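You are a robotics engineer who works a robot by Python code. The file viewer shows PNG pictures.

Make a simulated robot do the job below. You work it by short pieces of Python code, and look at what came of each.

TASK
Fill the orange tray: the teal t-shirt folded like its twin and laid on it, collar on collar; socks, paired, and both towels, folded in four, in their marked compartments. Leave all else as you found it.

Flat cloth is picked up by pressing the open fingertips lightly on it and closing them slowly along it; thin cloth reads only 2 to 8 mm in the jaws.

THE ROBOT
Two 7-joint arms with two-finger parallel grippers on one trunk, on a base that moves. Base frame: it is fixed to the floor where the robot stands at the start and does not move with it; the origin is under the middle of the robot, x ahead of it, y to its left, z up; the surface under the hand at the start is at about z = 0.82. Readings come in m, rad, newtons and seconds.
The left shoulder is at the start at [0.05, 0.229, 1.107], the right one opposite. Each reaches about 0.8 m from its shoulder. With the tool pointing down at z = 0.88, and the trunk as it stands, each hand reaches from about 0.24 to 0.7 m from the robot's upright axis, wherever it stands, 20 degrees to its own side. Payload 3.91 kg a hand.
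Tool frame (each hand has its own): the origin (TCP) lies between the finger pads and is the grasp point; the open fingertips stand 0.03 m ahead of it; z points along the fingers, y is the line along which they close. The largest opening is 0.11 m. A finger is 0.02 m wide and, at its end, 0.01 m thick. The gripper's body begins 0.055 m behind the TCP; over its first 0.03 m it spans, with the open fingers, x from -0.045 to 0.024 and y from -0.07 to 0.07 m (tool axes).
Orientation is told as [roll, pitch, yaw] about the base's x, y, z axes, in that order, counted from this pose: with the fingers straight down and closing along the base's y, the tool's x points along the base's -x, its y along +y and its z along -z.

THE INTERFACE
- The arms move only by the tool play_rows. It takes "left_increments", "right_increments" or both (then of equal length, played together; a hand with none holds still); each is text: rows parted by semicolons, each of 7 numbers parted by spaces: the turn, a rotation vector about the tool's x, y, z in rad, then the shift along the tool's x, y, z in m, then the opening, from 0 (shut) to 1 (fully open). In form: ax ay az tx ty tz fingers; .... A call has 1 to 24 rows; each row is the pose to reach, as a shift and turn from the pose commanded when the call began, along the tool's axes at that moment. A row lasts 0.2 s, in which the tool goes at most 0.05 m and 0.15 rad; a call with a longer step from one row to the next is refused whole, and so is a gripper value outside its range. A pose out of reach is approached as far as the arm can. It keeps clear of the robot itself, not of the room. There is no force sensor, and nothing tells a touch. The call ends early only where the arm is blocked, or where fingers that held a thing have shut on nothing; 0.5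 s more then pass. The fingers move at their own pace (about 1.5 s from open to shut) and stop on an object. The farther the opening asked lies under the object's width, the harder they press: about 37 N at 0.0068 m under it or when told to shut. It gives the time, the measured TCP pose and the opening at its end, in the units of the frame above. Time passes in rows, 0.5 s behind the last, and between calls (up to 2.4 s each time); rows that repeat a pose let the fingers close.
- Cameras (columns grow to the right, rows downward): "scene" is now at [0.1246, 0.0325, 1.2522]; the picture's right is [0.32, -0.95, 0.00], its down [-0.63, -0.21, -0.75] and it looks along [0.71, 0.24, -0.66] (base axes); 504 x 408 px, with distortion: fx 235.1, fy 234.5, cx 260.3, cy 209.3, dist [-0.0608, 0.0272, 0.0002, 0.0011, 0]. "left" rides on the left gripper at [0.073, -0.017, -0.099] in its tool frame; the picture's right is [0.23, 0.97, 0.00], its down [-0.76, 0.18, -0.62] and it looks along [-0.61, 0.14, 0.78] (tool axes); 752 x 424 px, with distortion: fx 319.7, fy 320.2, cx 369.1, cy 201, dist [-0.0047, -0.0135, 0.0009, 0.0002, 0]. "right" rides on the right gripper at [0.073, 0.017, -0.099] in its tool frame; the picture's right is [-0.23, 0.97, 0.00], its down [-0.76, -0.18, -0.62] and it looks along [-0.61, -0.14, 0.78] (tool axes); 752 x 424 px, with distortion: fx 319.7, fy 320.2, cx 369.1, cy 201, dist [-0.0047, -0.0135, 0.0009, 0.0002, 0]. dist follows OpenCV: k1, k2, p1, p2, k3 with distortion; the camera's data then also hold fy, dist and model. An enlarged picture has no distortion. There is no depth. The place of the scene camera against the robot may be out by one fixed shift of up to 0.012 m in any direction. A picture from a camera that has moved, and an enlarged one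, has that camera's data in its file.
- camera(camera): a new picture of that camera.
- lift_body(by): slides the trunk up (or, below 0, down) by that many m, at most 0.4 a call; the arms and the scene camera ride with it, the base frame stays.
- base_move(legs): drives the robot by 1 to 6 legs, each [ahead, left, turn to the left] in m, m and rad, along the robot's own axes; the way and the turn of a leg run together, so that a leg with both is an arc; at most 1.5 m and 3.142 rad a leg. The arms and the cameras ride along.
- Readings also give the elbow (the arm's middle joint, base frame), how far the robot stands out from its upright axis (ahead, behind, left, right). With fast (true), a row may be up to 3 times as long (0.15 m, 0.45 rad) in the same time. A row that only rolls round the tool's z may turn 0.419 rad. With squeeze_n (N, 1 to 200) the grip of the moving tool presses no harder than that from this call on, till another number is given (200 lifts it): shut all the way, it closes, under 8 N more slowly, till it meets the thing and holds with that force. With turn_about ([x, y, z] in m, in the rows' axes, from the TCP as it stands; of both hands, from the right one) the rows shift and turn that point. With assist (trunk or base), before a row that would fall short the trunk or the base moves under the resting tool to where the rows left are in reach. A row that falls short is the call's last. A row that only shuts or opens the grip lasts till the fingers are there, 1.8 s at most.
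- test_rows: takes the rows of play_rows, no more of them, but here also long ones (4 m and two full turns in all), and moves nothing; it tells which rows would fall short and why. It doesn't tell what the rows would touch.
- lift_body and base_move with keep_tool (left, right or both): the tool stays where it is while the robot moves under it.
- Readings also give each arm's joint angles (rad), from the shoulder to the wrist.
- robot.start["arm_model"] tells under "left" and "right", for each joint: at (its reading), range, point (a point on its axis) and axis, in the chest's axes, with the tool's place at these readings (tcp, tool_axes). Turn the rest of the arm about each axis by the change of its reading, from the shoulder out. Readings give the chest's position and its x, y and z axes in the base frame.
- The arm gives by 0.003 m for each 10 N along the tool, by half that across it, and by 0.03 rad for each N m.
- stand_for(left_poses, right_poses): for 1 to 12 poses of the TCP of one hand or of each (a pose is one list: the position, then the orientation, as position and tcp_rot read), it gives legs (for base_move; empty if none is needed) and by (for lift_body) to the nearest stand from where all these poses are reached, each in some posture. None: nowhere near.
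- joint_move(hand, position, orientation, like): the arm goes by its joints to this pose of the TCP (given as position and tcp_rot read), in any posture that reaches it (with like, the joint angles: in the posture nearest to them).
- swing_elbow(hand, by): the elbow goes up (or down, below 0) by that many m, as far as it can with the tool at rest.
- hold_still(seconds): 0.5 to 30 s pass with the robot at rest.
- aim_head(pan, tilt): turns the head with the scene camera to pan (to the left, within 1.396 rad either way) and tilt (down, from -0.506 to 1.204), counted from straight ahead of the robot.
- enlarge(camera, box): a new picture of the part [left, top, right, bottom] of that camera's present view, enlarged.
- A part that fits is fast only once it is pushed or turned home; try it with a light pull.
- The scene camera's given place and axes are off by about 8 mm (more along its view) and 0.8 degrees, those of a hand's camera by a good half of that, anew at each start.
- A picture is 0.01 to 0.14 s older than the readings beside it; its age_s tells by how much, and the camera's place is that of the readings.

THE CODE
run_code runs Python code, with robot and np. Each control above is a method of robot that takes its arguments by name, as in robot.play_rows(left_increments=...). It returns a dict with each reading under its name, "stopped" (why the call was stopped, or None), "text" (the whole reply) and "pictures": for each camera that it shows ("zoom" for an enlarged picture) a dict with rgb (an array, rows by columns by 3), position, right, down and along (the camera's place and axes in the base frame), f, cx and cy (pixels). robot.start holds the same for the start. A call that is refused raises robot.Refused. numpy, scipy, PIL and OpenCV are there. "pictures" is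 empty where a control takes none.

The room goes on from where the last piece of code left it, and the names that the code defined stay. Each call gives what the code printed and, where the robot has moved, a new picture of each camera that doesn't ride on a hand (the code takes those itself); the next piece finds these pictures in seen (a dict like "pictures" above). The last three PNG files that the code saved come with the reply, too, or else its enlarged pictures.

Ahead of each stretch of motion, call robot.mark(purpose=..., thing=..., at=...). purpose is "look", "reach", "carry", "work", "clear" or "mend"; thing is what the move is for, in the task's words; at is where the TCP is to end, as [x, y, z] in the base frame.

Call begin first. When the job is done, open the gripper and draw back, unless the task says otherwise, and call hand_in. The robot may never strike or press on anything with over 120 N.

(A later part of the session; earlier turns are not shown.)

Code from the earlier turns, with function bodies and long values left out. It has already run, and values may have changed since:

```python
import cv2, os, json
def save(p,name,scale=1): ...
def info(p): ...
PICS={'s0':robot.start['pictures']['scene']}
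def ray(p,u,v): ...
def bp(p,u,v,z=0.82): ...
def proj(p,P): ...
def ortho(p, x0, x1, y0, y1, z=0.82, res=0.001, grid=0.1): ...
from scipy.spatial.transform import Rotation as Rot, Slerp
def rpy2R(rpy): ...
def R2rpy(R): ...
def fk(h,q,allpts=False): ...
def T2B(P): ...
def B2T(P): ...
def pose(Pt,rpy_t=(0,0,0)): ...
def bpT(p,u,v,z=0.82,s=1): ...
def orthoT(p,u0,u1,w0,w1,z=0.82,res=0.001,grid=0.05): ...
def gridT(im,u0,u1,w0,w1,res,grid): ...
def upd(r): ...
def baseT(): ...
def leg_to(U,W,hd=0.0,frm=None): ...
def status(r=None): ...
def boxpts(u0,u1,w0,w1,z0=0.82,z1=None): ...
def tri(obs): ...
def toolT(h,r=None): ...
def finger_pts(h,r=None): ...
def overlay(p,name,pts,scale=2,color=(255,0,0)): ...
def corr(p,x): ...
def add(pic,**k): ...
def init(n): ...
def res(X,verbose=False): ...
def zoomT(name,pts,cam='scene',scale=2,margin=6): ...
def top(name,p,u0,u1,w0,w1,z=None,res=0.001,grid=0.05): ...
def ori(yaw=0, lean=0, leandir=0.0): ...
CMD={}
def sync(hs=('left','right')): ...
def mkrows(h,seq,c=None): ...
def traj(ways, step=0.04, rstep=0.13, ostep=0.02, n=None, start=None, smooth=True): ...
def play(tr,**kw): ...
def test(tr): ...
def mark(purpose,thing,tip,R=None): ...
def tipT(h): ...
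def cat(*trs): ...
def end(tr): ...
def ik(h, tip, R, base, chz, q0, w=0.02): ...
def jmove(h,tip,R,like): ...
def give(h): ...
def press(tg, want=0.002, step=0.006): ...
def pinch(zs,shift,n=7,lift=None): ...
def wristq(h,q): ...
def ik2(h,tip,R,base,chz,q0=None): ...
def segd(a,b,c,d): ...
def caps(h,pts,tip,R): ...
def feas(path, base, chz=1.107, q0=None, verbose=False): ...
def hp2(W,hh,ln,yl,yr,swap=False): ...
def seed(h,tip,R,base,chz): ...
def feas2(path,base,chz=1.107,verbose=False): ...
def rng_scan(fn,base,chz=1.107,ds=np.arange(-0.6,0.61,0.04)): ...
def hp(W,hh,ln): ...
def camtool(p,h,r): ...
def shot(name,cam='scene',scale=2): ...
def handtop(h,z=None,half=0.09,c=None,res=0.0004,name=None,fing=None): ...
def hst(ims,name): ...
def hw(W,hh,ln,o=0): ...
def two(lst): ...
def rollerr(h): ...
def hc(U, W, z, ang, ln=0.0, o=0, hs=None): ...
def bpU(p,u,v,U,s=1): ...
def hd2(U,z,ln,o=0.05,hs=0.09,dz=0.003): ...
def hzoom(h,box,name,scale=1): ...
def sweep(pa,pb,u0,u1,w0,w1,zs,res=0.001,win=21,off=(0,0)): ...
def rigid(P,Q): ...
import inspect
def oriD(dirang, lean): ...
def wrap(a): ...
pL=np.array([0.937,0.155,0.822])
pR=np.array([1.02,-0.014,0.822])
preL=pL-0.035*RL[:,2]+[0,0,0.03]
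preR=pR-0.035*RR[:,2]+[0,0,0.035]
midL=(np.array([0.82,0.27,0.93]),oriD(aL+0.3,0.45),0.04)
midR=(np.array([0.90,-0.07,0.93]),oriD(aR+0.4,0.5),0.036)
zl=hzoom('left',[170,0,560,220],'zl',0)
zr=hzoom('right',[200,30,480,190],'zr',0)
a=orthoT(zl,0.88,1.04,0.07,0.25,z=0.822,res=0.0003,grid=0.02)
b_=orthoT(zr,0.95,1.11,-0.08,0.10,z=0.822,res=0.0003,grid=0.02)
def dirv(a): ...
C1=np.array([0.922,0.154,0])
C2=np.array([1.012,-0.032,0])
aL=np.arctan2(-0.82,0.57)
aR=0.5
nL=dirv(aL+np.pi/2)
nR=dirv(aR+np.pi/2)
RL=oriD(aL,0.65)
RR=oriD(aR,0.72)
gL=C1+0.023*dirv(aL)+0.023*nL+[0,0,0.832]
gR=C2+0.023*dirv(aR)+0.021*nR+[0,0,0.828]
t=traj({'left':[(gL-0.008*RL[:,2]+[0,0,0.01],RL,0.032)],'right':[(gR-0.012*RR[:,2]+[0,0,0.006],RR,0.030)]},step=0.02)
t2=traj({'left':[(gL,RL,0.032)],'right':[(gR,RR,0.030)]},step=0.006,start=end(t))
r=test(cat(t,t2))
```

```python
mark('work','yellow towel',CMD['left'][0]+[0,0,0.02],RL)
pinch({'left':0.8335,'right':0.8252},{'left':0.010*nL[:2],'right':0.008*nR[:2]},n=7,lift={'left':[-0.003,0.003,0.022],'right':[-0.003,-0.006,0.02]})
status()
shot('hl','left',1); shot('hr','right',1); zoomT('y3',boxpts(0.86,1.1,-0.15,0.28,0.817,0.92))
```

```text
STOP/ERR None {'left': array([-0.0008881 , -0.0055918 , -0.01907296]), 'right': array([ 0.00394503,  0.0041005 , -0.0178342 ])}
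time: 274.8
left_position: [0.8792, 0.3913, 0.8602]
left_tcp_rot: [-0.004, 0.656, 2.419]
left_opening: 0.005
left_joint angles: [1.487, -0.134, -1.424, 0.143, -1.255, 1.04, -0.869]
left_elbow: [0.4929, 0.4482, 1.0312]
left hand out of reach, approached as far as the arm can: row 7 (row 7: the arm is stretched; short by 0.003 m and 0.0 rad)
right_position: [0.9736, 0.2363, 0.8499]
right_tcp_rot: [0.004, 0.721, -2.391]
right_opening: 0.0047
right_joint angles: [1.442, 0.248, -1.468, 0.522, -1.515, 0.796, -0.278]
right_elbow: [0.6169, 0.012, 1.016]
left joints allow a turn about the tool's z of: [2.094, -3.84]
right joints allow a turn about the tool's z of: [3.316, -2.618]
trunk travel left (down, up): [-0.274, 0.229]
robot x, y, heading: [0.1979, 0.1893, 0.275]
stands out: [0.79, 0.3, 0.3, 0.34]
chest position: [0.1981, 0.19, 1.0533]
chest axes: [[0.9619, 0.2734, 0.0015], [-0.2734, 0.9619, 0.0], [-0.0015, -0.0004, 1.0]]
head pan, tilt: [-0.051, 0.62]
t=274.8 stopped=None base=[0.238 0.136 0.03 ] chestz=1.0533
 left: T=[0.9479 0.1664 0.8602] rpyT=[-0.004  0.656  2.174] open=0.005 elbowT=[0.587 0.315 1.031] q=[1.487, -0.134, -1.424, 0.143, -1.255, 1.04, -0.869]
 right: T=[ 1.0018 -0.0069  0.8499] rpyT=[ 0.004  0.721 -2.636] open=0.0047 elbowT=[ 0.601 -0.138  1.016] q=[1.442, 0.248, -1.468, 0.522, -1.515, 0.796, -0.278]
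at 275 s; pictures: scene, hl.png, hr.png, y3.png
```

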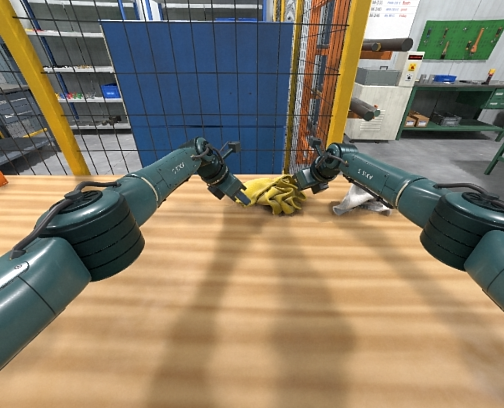

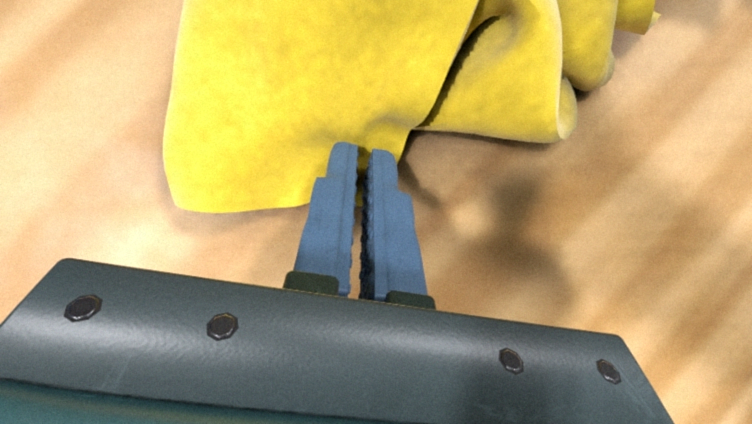

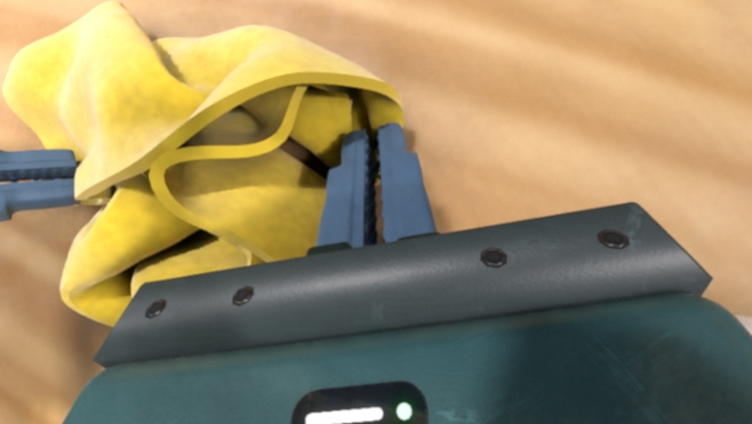

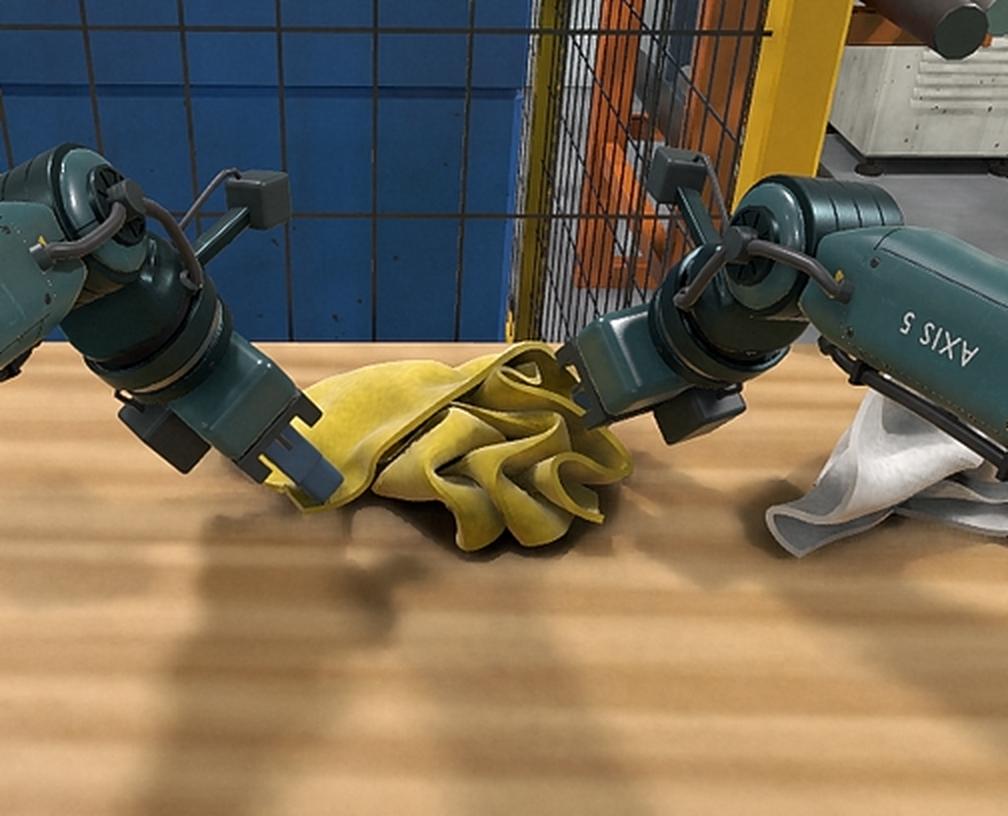

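```python
print(CMD['left'][2],CMD['right'][2])
L0=CMD['left'][0].copy(); R0_=CMD['right'][0].copy()
t0=traj({'left':[(L0+[-0.003,-0.002,-0.002],RL,0)],'right':[(R0_+[0,0,-0.002],RR,0)]},n=1)
E=end(t0); t1=traj({h:[E[h]] for h in E},n=2,start=E)
t2=traj({'left':[(L0+[-0.015,0.004,0.035],RL,0)],'right':[(R0_+[-0.008,-0.012,0.035],RR,0)]},step=0.014,start=E)
t=cat(t0,t1,t2); r=test(t)
if 'every row' in r['text']:
    mark('work','yellow towel',L0+[-0.015,0.004,0.035],RL); play(t); status()
    shot('hl','left',1); shot('hr','right',1); zoomT('y3',boxpts(0.86,1.1,-0.15,0.28,0.817,0.92))
```

```text
0.0 0.0
test 6 : every row is in reach
rows 6 err {'left': [-0.0001, 0.0017, -0.0039], 'right': [-0.0007, 0.0009, -0.0038]} open {'left': 0.0022, 'right': 0.0047}
t=276.5 stopped=None base=[0.238 0.136 0.03 ] chestz=1.0543
 left: T=[0.933  0.1718 0.8916] rpyT=[0.007 0.641 2.19 ] open=0.0022 elbowT=[0.592 0.384 1.04 ] q=[1.518, 0.087, -1.454, 0.595, -1.36, 1.033, -0.572]
 right: T=[ 0.9931 -0.0178  0.8812] rpyT=[ 0.003  0.717 -2.645] open=0.0047 elbowT=[ 0.597 -0.169  1.033] q=[1.494, 0.347, -1.496, 0.693, -1.552, 0.834, -0.161]
at 277 s; pictures: scene, hl.png, hr.png, y3.png
```

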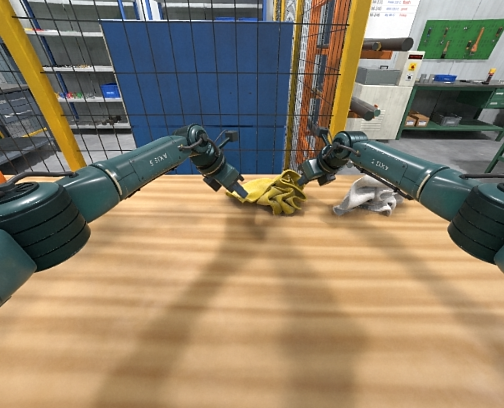

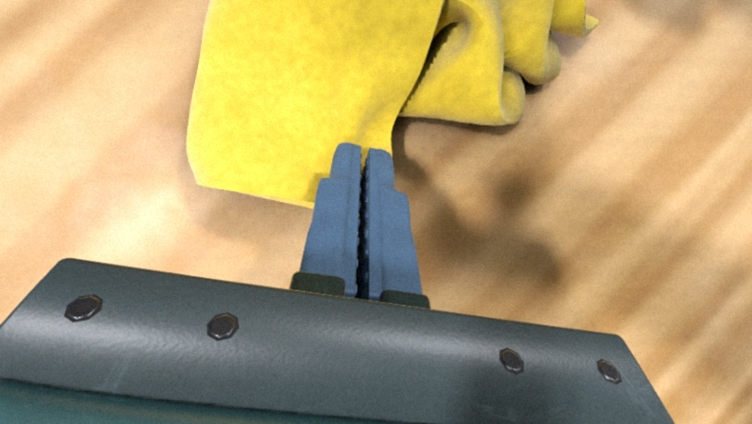

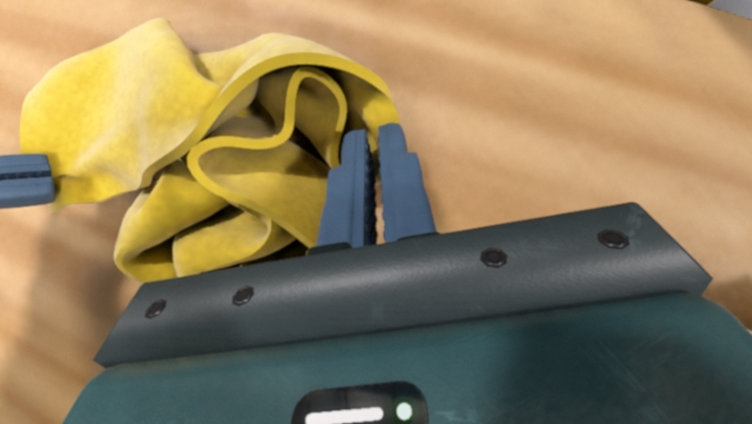

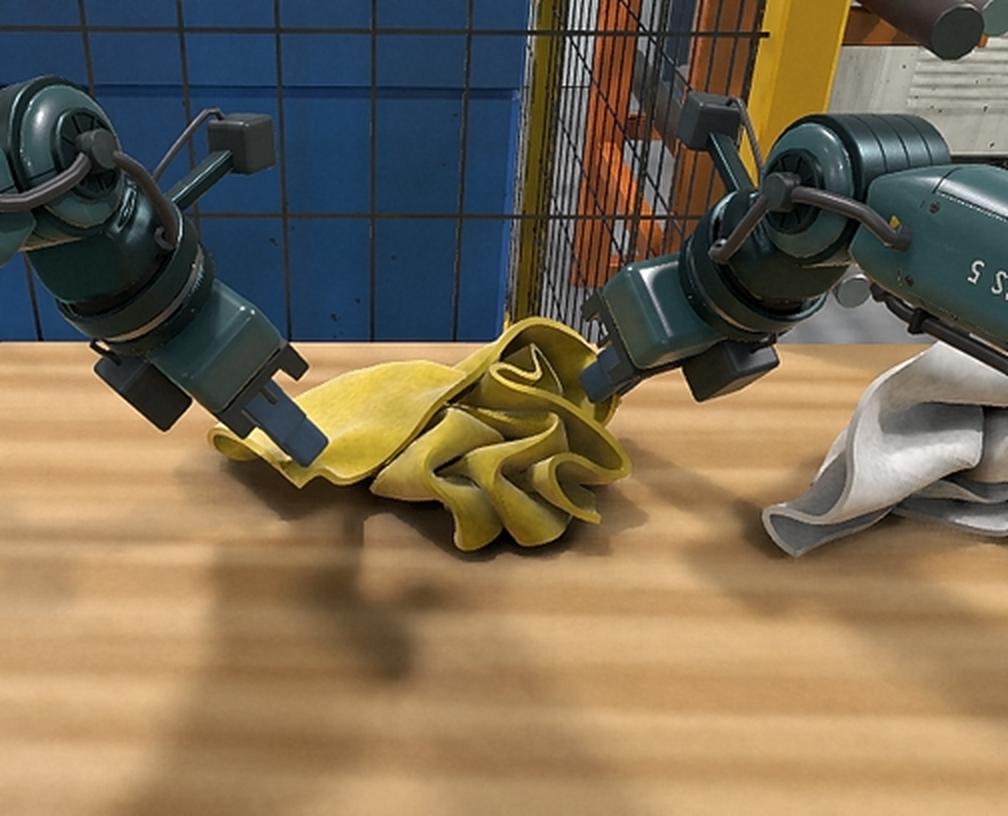

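```python
ways=[((np.array([0.925,0.19,0.96]),oriD(aL-0.15,0.65),0),(np.array([0.965,-0.03,0.96]),oriD(aR+0.25,0.72),0)),
      ((np.array([0.88,0.225,1.06]),oriD(-1.35,0.62),0),(np.array([0.89,-0.005,1.06]),oriD(1.25,0.7),0)),
      ((np.array([0.82,0.265,1.14]),oriD(-np.pi/2,0.6),0),(np.array([0.82,0.025,1.14]),oriD(np.pi/2,0.65),0))]
t=traj(two(ways),step=0.028,rstep=0.1)
r=test(t)
print(feas2([{h:t[h][i][:2] for h in t} for i in range(len(t['left']))],baseT(),1.054))
if 'every row' in r['text']:
    mark('work','yellow towel',*ways[-1][0][:2]); play(t); status()
    shot('s102','scene',2); shot('hl','left',1); shot('hr','right',1)
```

```text
test 13 : every row is in reach
(np.float64(0.0001), np.float64(0.13), np.float64(0.146))
rows 13 err {'left': [0.0023, 0.0, -0.0033], 'right': [0.0005, 0.0003, -0.0027]} open {'left': 0.0022, 'right': 0.004}
t=279.7 stopped=None base=[0.238 0.136 0.03 ] chestz=1.0544
 left: T=[0.8224 0.2819 1.1615] rpyT=[0.011 0.599 1.581] open=0.0022 elbowT=[0.562 0.428 1.175] q=[1.955, 0.23, -1.264, 0.473, -1.134, 1.874, -1.089]
 right: T=[0.8204 0.0072 1.1612] rpyT=[-0.002  0.649 -1.576] open=0.004 elbowT=[ 0.574 -0.185  1.157] q=[1.904, 0.396, -1.211, 0.733, -1.114, 1.799, -0.941]
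at 281 s; pictures: scene, s102.png, hl.png, hr.png
```

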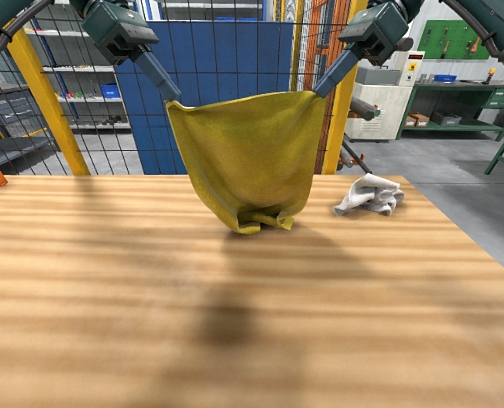

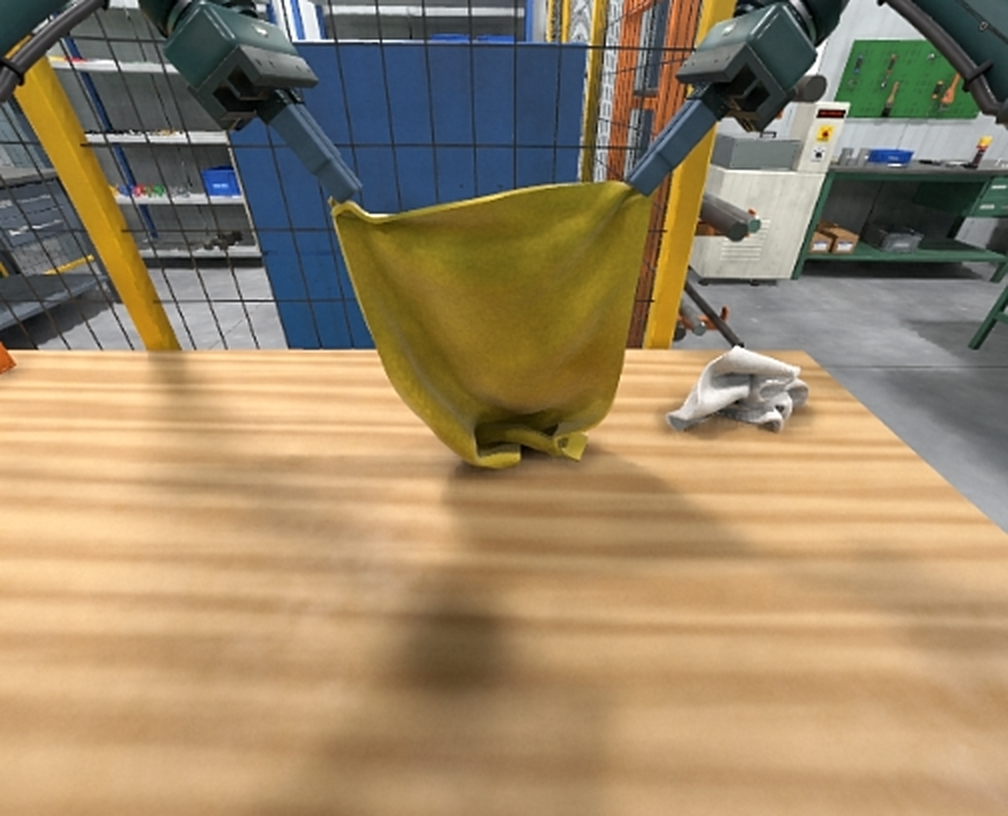

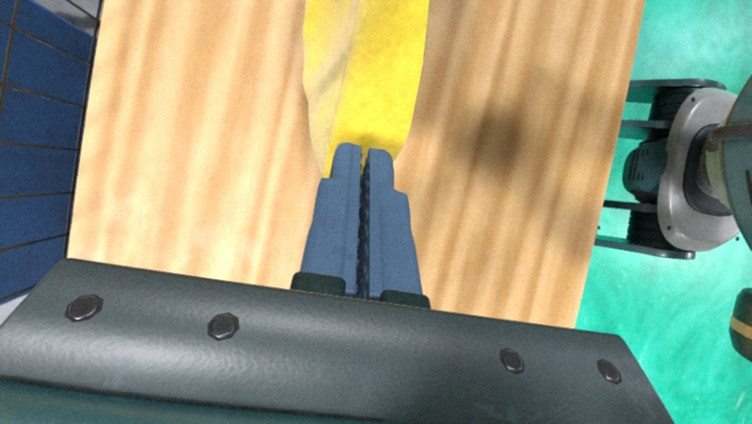

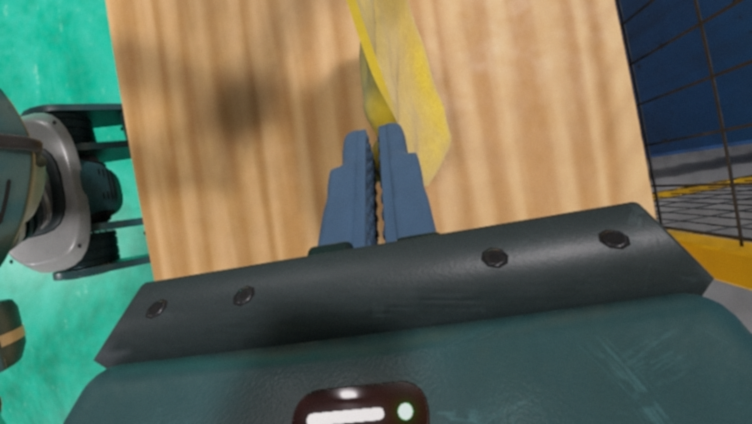

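```python
a=zoomT('g1',boxpts(0.80,0.84,0.20,0.32,1.08,1.17),scale=0)
b_=zoomT('g2',boxpts(0.80,0.84,-0.03,0.09,1.08,1.17),scale=0)
c=zoomT('g3',boxpts(0.78,0.9,0.0,0.22,0.817,0.93),scale=2)
hst([a['rgb'],b_['rgb']],'a')
```

```text
at 281 s; pictures: g3.png, a.png
```

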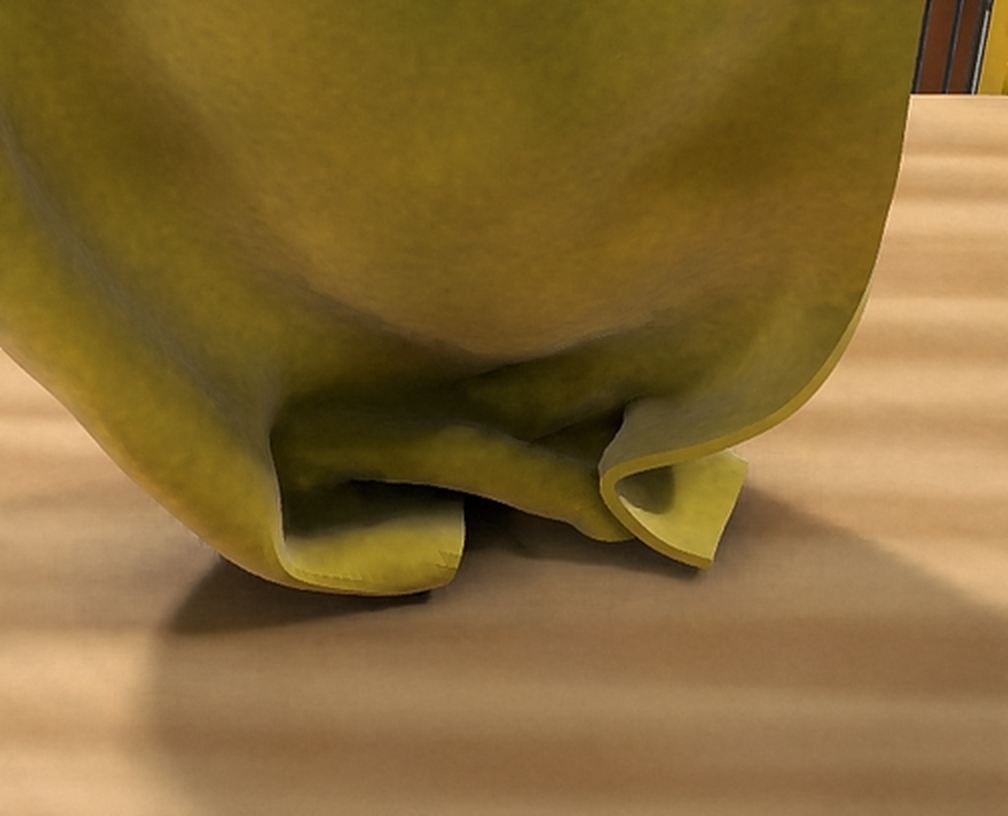

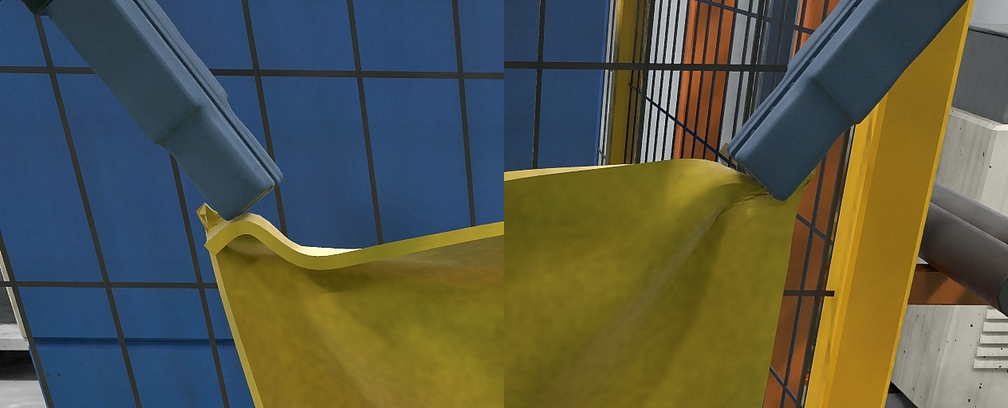

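```python
mark('work','yellow towel',CMD['left'][0]+[0,0,0.16],CMD['left'][1])
upd(robot.lift_body(by=0.16)); sync(); status()
shot('s103','scene',2)
a=zoomT('g1',boxpts(0.80,0.84,0.20,0.32,1.24,1.33),scale=0)
b_=zoomT('g2',boxpts(0.80,0.84,-0.03,0.09,1.24,1.33),scale=0)
hst([a['rgb'],b_['rgb']],'a')
```

```text
t=284.1 stopped=None base=[0.238 0.136 0.03 ] chestz=1.2129
 left: T=[0.8229 0.2822 1.3208] rpyT=[0.011 0.599 1.582] open=0.0022 elbowT=[0.561 0.427 1.335] q=[1.96, 0.227, -1.274, 0.463, -1.127, 1.874, -1.094]
 right: T=[0.8211 0.0076 1.3204] rpyT=[-0.002  0.65  -1.579] open=0.004 elbowT=[ 0.572 -0.184  1.32 ] q=[1.925, 0.398, -1.264, 0.726, -1.07, 1.785, -0.951]
at 286 s; pictures: scene, s103.png, a.png
```

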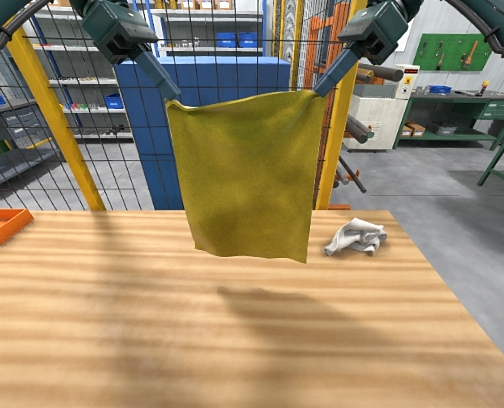

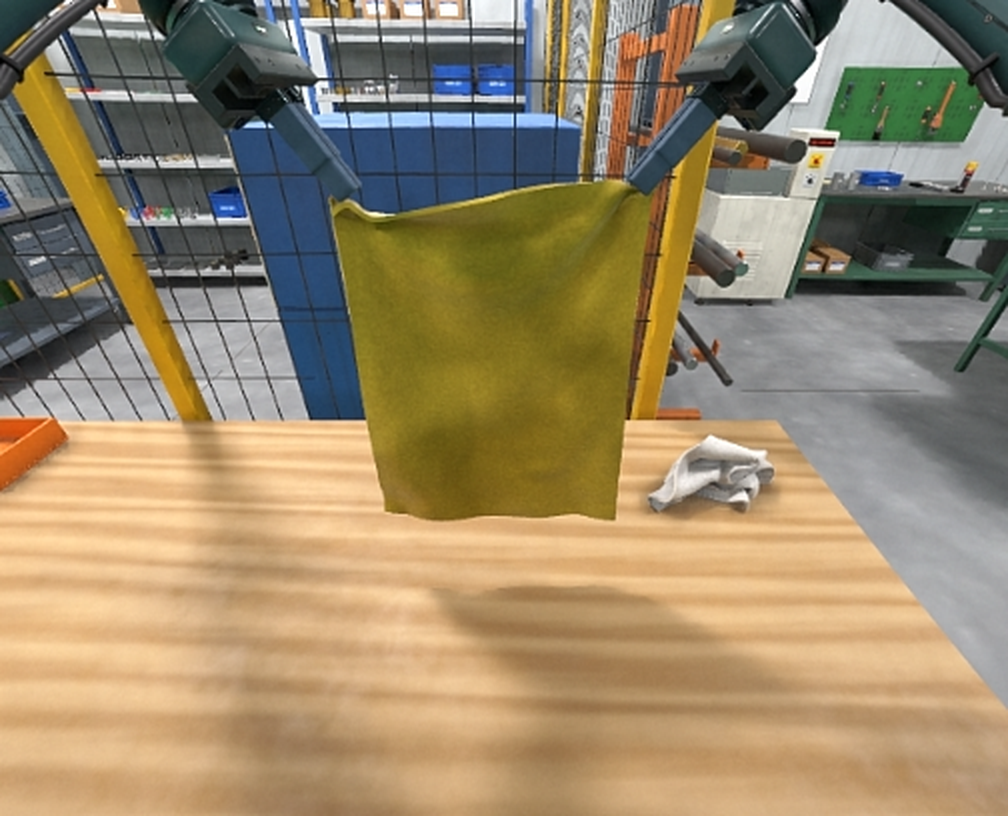

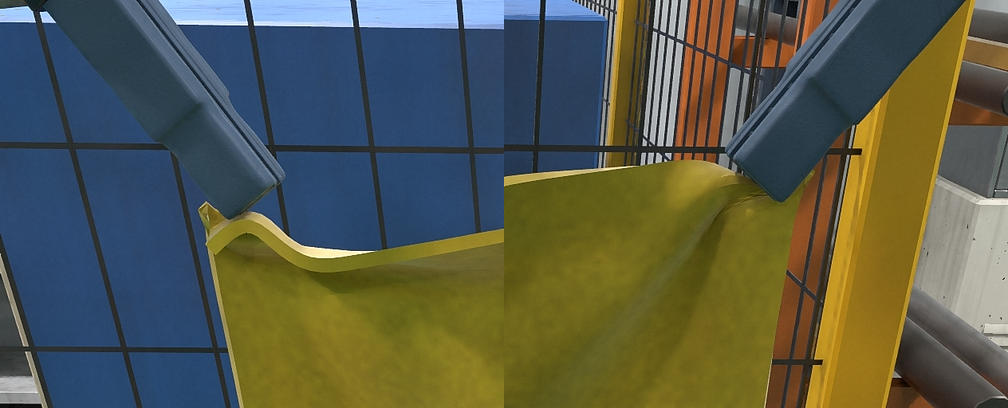

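```python
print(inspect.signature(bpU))
p=PICS['s103']
for nm,(u,v) in dict(TL=(333,203),TR=(652,190),BL=(385,511),BR=(615,519),BM=(500,517),ML=(360,380),MR=(628,380)).items():
    print(nm,np.round(bpU(p,u,v,0.822,2),3))
pl=shot('hl','left',1); pr=shot('hr','right',1)
```

```text
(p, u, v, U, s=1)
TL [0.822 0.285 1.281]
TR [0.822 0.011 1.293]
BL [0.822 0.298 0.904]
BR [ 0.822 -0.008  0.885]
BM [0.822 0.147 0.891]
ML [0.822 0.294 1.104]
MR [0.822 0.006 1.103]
at 287 s; pictures: hl.png, hr.png
```

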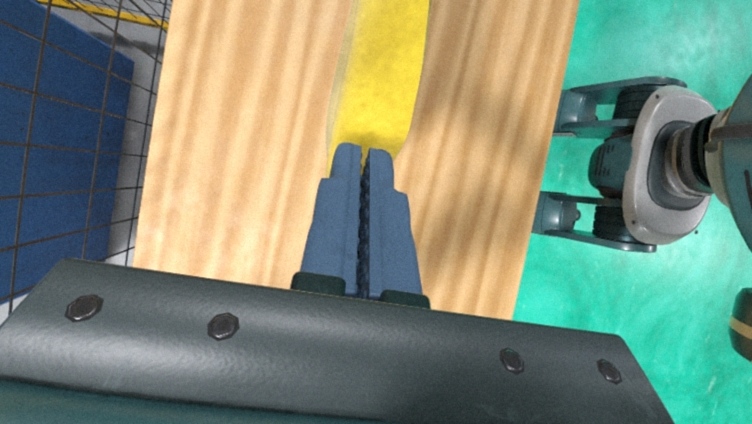

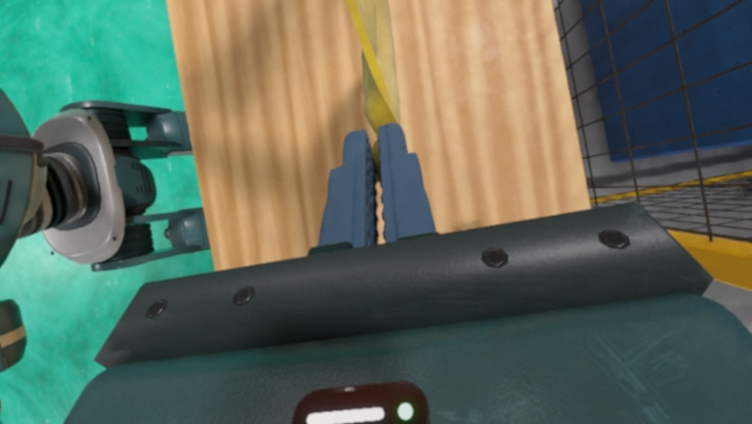

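```python
RL=oriD(-np.pi/2,0.6); RR=oriD(np.pi/2,0.65)
def pair(U,z,wl=0.271,wr=0.020,dz=0.0,o=0,RL_=None,RR_=None,dU=0):
    return ((np.array([U+dU,wl,z+dz]),RL if RL_ is None else RL_,o),(np.array([U,wr,z]),RR if RR_ is None else RR_,o))
ways=[pair(0.82,1.245,0.268,0.023),pair(0.795,1.212),pair(0.75,1.18),pair(0.585,1.03)]
t=traj(two(ways),step=[0.025,0.02,0.022,0.028])
r=test(t)
print(feas2([{h:t[h][i][:2] for h in t} for i in range(len(t['left']))],baseT(),1.213))
if 'every row' in r['text']:
    mark('work','yellow towel',*ways[-1][0][:2]); play(t); status()
    shot('s104','scene',2); shot('hl','left',1); shot('hr','right',1)
```

```text
test 15 : every row is in reach
(np.float64(0.0), np.float64(0.23), np.float64(0.187))
rows 15 err {'left': [-0.0009, 0.0006, -0.0001], 'right': [-0.0015, -0.0005, 0.0011]} open {'left': 0.0022, 'right': 0.004}
t=290.6 stopped=None base=[0.238 0.136 0.03 ] chestz=1.2127
 left: T=[0.5839 0.2886 1.0547] rpyT=[-0.005  0.6    1.57 ] open=0.0022 elbowT=[0.417 0.645 1.187] q=[1.36, 1.143, -1.337, 2.238, -1.304, 1.138, -0.576]
 right: T=[0.5836 0.0012 1.0548] rpyT=[-0.003  0.658 -1.568] open=0.004 elbowT=[ 0.429 -0.371  1.19 ] q=[1.358, 1.22, -1.365, 2.288, -1.285, 1.051, -0.567]
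at 292 s; pictures: scene, s104.png, hl.png, hr.png
```

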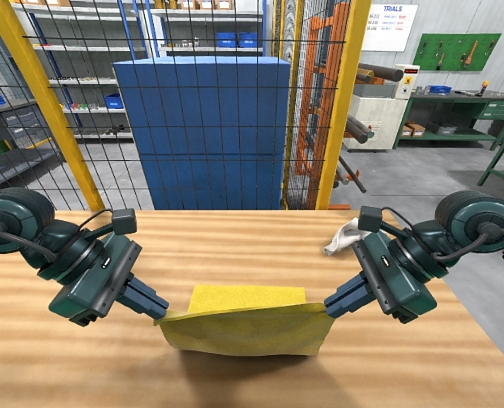

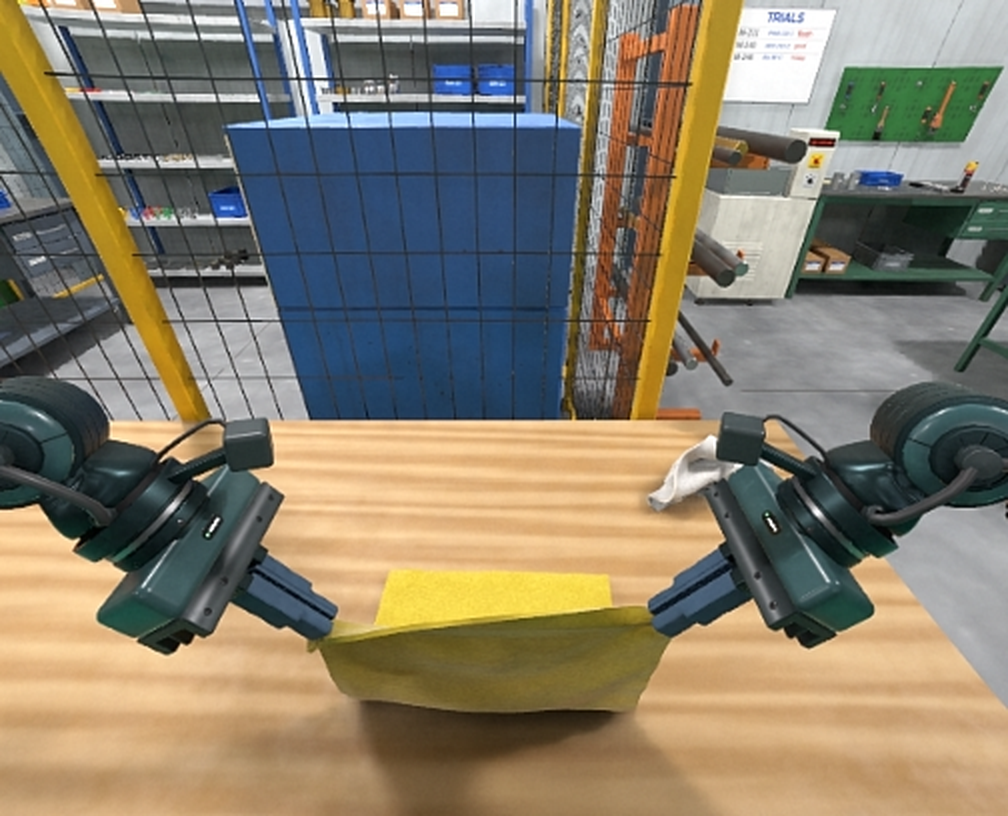

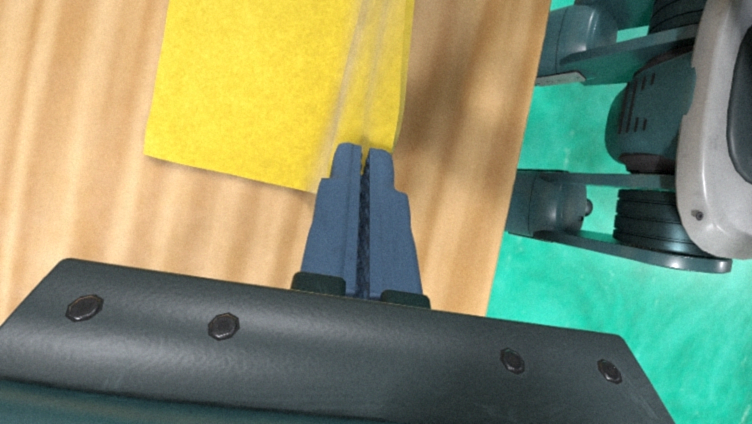

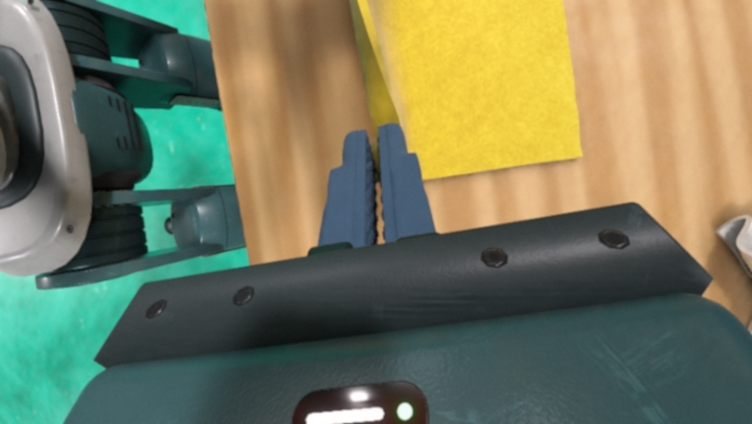

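```python
p=PICS['s104']
print('scene',bpT(p,389,570,0.822,2).round(4),bpT(p,609,575,0.822,2).round(4))
print('hl',bpT(PICS['hl'],144,154,0.822).round(4),bpT(PICS['hl'],310,191,0.822).round(4),bpT(PICS['hl'],168,5,0.822).round(4))
print('hr',bpT(PICS['hr'],582,156,0.822).round(4),bpT(PICS['hr'],425,179,0.822).round(4),bpT(PICS['hr'],565,3,0.822).round(4))
a=zoomT('g1',boxpts(0.55,0.62,0.22,0.32,0.99,1.05),scale=0)
b_=zoomT('g2',boxpts(0.55,0.62,-0.03,0.07,0.99,1.05),scale=0)
hst([cv2.resize(a['rgb'],None,fx=1.4,fy=1.4),cv2.resize(b_['rgb'],None,fx=1.4,fy=1.4)],'a')
```

```text
scene [0.7892 0.2993 0.822 ] [ 7.774e-01 -3.000e-04  8.220e-01]
hl [0.7855 0.2947 0.822 ] [0.6153 0.3008 0.822 ] [0.7858 0.1446 0.822 ]
hr [0.7723 0.0028 0.822 ] [0.6109 0.0083 0.822 ] [0.7828 0.1615 0.822 ]
at 292 s; pictures: a.png
```

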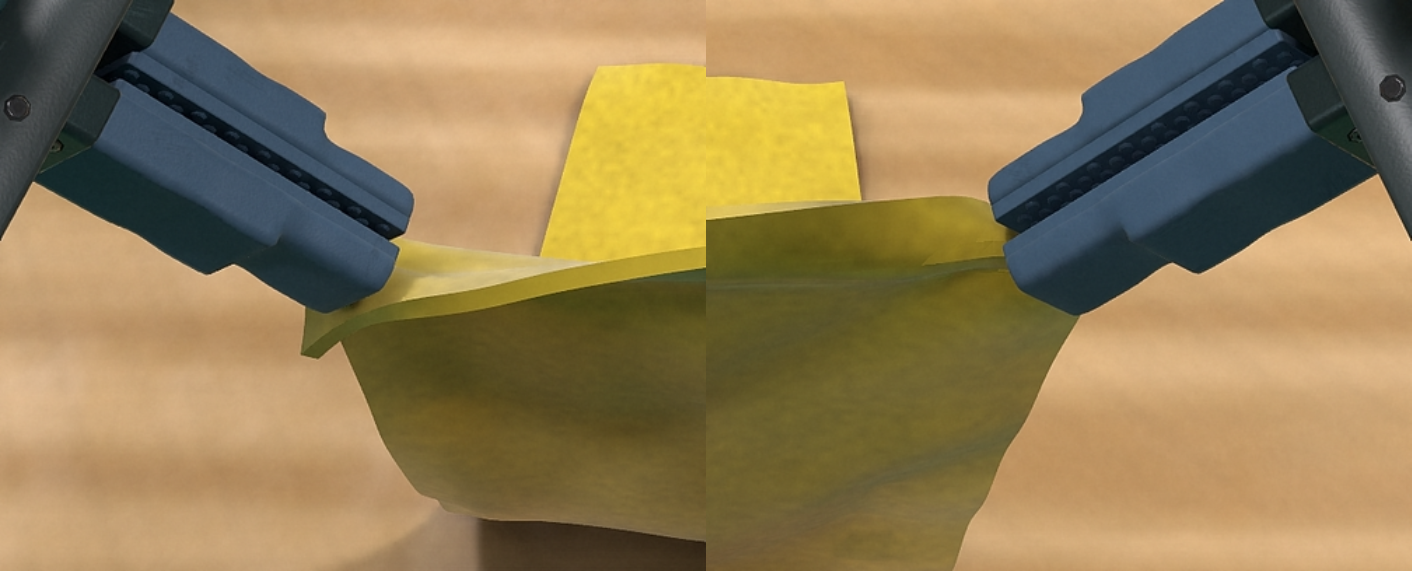

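```python
def pitch(R,a): return Rot.from_rotvec([0,a,0]).as_matrix()@R   # a>0: fingers point toward -U
print((pitch(RL,0.25)[:,2]).round(2))
RL2=pitch(RL,0.25); RR2=pitch(RR,0.1)
ways=[pair(0.625,1.005,0.273,0.022,dU=0.003),pair(0.70,0.925,0.274,0.024,dU=0.008,dz=0.002,RL_=pitch(RL,0.15),RR_=pitch(RR,0.06)),pair(0.742,0.85,0.274,0.024,dU=0.012,dz=0.004,RL_=RL2,RR_=RR2)]
t=traj(two(ways),step=[0.025,0.025,0.02])
r=test(t)
if 'every row' in r['text']:
    mark('work','yellow towel',*ways[-1][0][:2]); play(t); status()
    zoomT('y4',boxpts(0.54,0.82,-0.04,0.34,0.817,0.86)); shot('hl','left',1); shot('hr','right',1)
```

```text
[-0.2  -0.56 -0.8 ]
test 11 : every row is in reach
rows 11 err {'left': [-0.0007, 0.0013, 0.0003], 'right': [-0.0015, 0.0005, 0.0007]} open {'left': 0.0022, 'right': 0.004}
t=294.8 stopped=None base=[0.238 0.136 0.03 ] chestz=1.2142
 left: T=[0.7594 0.2921 0.8784] rpyT=[0.293 0.576 1.729] open=0.0022 elbowT=[0.532 0.516 1.107] q=[1.164, 0.538, -1.435, 1.047, -1.178, 1.299, -1.187]
 right: T=[0.743  0.0064 0.8744] rpyT=[-0.125  0.648 -1.638] open=0.004 elbowT=[ 0.523 -0.275  1.107] q=[1.107, 0.728, -1.449, 1.358, -1.22, 1.042, -1.127]
at 295 s; pictures: scene, y4.png, hl.png, hr.png
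```

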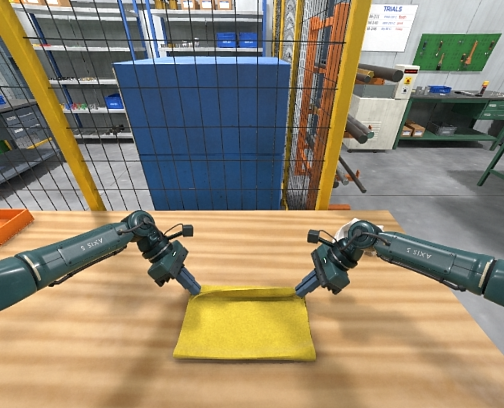

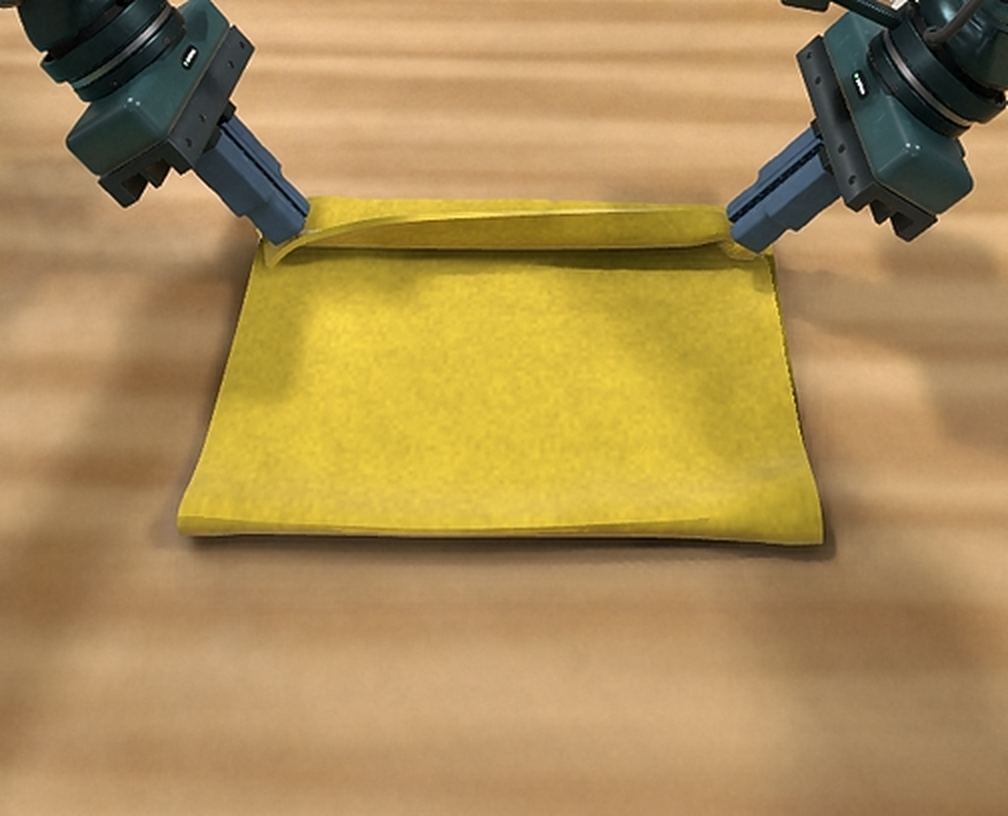

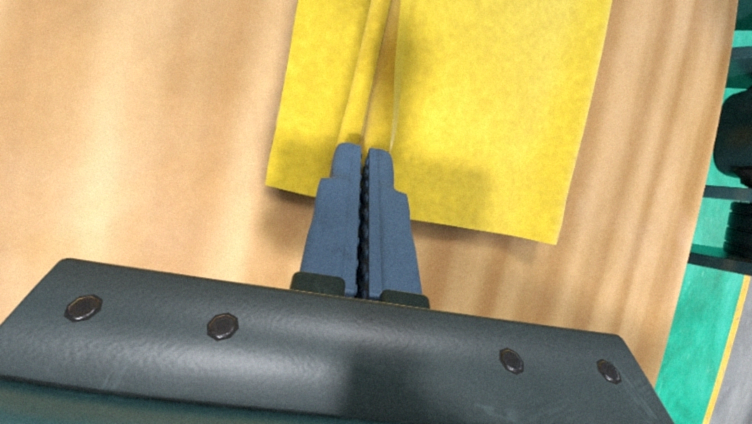

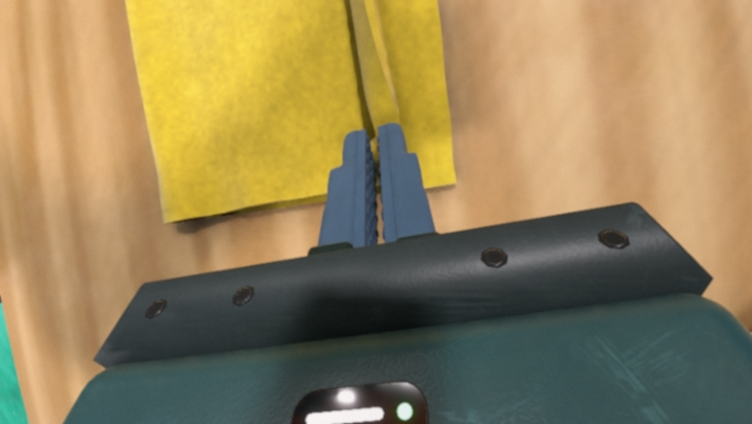

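```python
zl=hzoom('left',[230,0,630,260],'zl',0); zr=hzoom('right',[110,0,490,240],'zr',0)
a=orthoT(zl,0.56,0.81,0.16,0.33,z=0.826,res=0.0004,grid=0.02); b_=orthoT(zr,0.56,0.81,-0.03,0.14,z=0.826,res=0.0004,grid=0.02)
hst([a,b_],'a')
zoomT('g1',boxpts(0.70,0.79,0.16,0.31,0.82,0.86),scale=2)
zoomT('g2',boxpts(0.70,0.79,-0.02,0.13,0.82,0.86),scale=2)
```

```text
at 295 s; pictures: a.png, g1.png, g2.png
```

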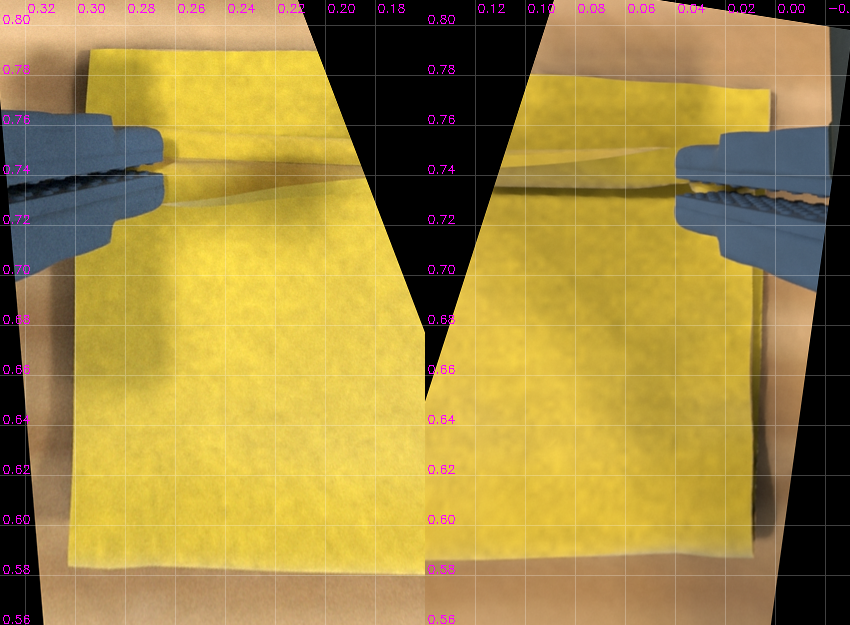

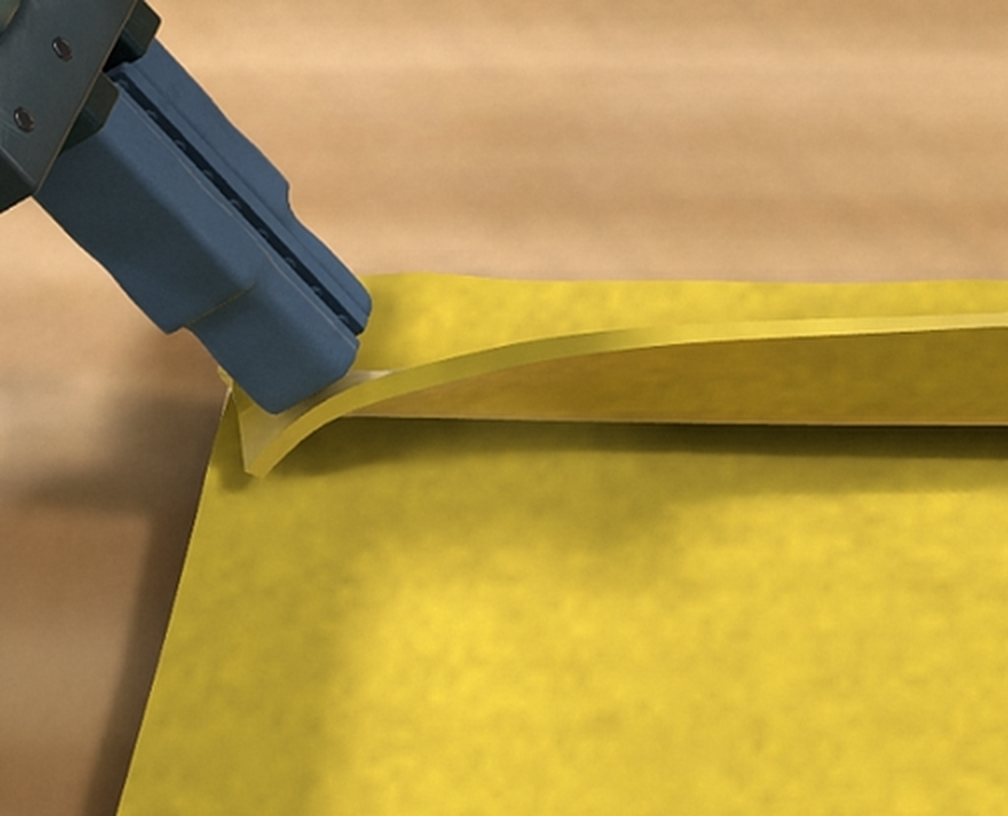

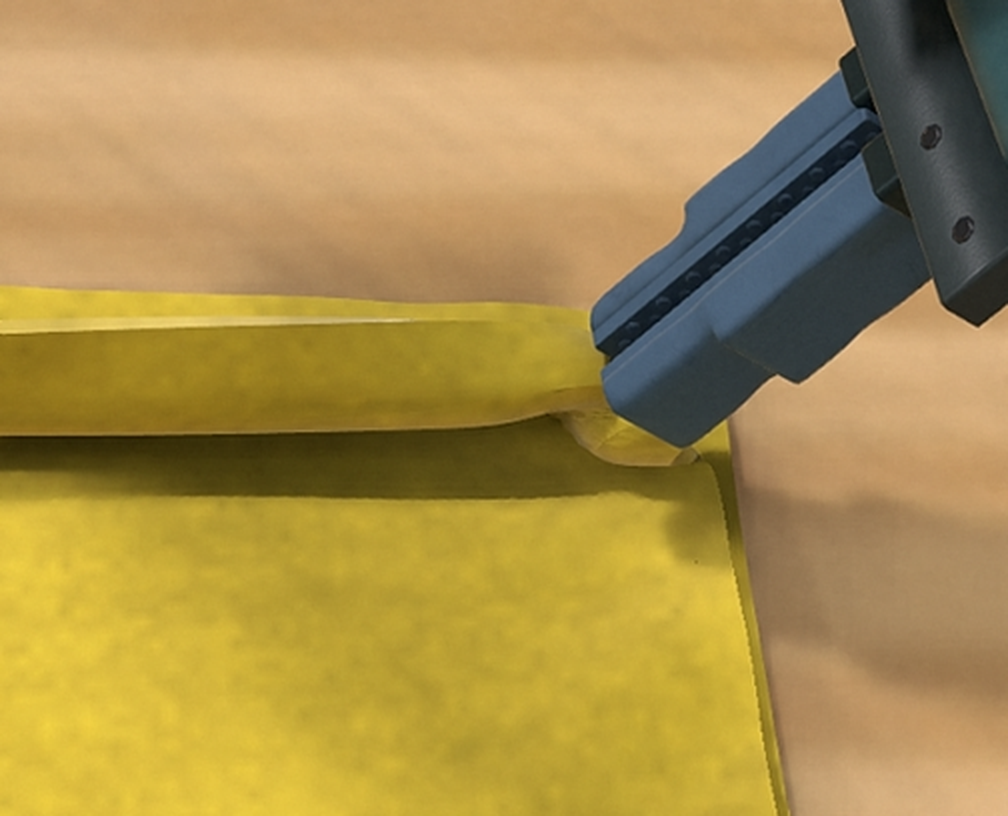

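```python
L0=CMD['left'][0].copy(); R0_=CMD['right'][0].copy()
ways=[((L0+[0.003,0,-0.004],RL2,0.014),(R0_+[0.0,0,-0.004],RR2,0.014)),
      ((L0+[0.006,0,-0.006],RL2,0.022),(R0_+[0.003,0,-0.005],RR2,0.022)),
      ((L0+[0.04,0.003,-0.004],pitch(RL,0.1),0.024),(R0_+[0.035,-0.003,0.002],RR,0.024)),
      ((L0+[0.045,0.0,0.05],oriD(-1.9,0.45),0.035),(R0_+[0.03,-0.005,0.06],oriD(1.3,0.6),0.035))]
t=traj(two(ways),step=[0.01,0.01,0.015,0.03],ostep=0.008)
r=test(t)
if 'every row' in r['text']:
    mark('clear','yellow towel',*ways[-1][0][:2]); play(t); status()
    zoomT('y5',boxpts(0.54,0.82,-0.04,0.34,0.817,0.86)); shot('hl','left',1); shot('hr','right',1)
```

```text
test 8 : every row is in reach
rows 8 err {'left': [-0.0007, 0.0012, 0.0002], 'right': [-0.0016, 0.0006, 0.0006]} open {'left': 0.0346, 'right': 0.0346}
t=296.9 stopped=None base=[0.238 0.136 0.03 ] chestz=1.2142
 left: T=[0.8025 0.2873 0.9313] rpyT=[-0.002  0.442  1.239] open=0.0346 elbowT=[0.558 0.489 1.145] q=[1.321, 0.44, -1.463, 0.97, -1.314, 1.384, -1.475]
 right: T=[0.766  0.0033 0.9354] rpyT=[-0.002  0.598 -1.842] open=0.0346 elbowT=[ 0.517 -0.298  1.142] q=[1.239, 0.824, -1.482, 1.581, -1.445, 0.911, -0.649]
at 297 s; pictures: scene, y5.png, hl.png, hr.png
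```

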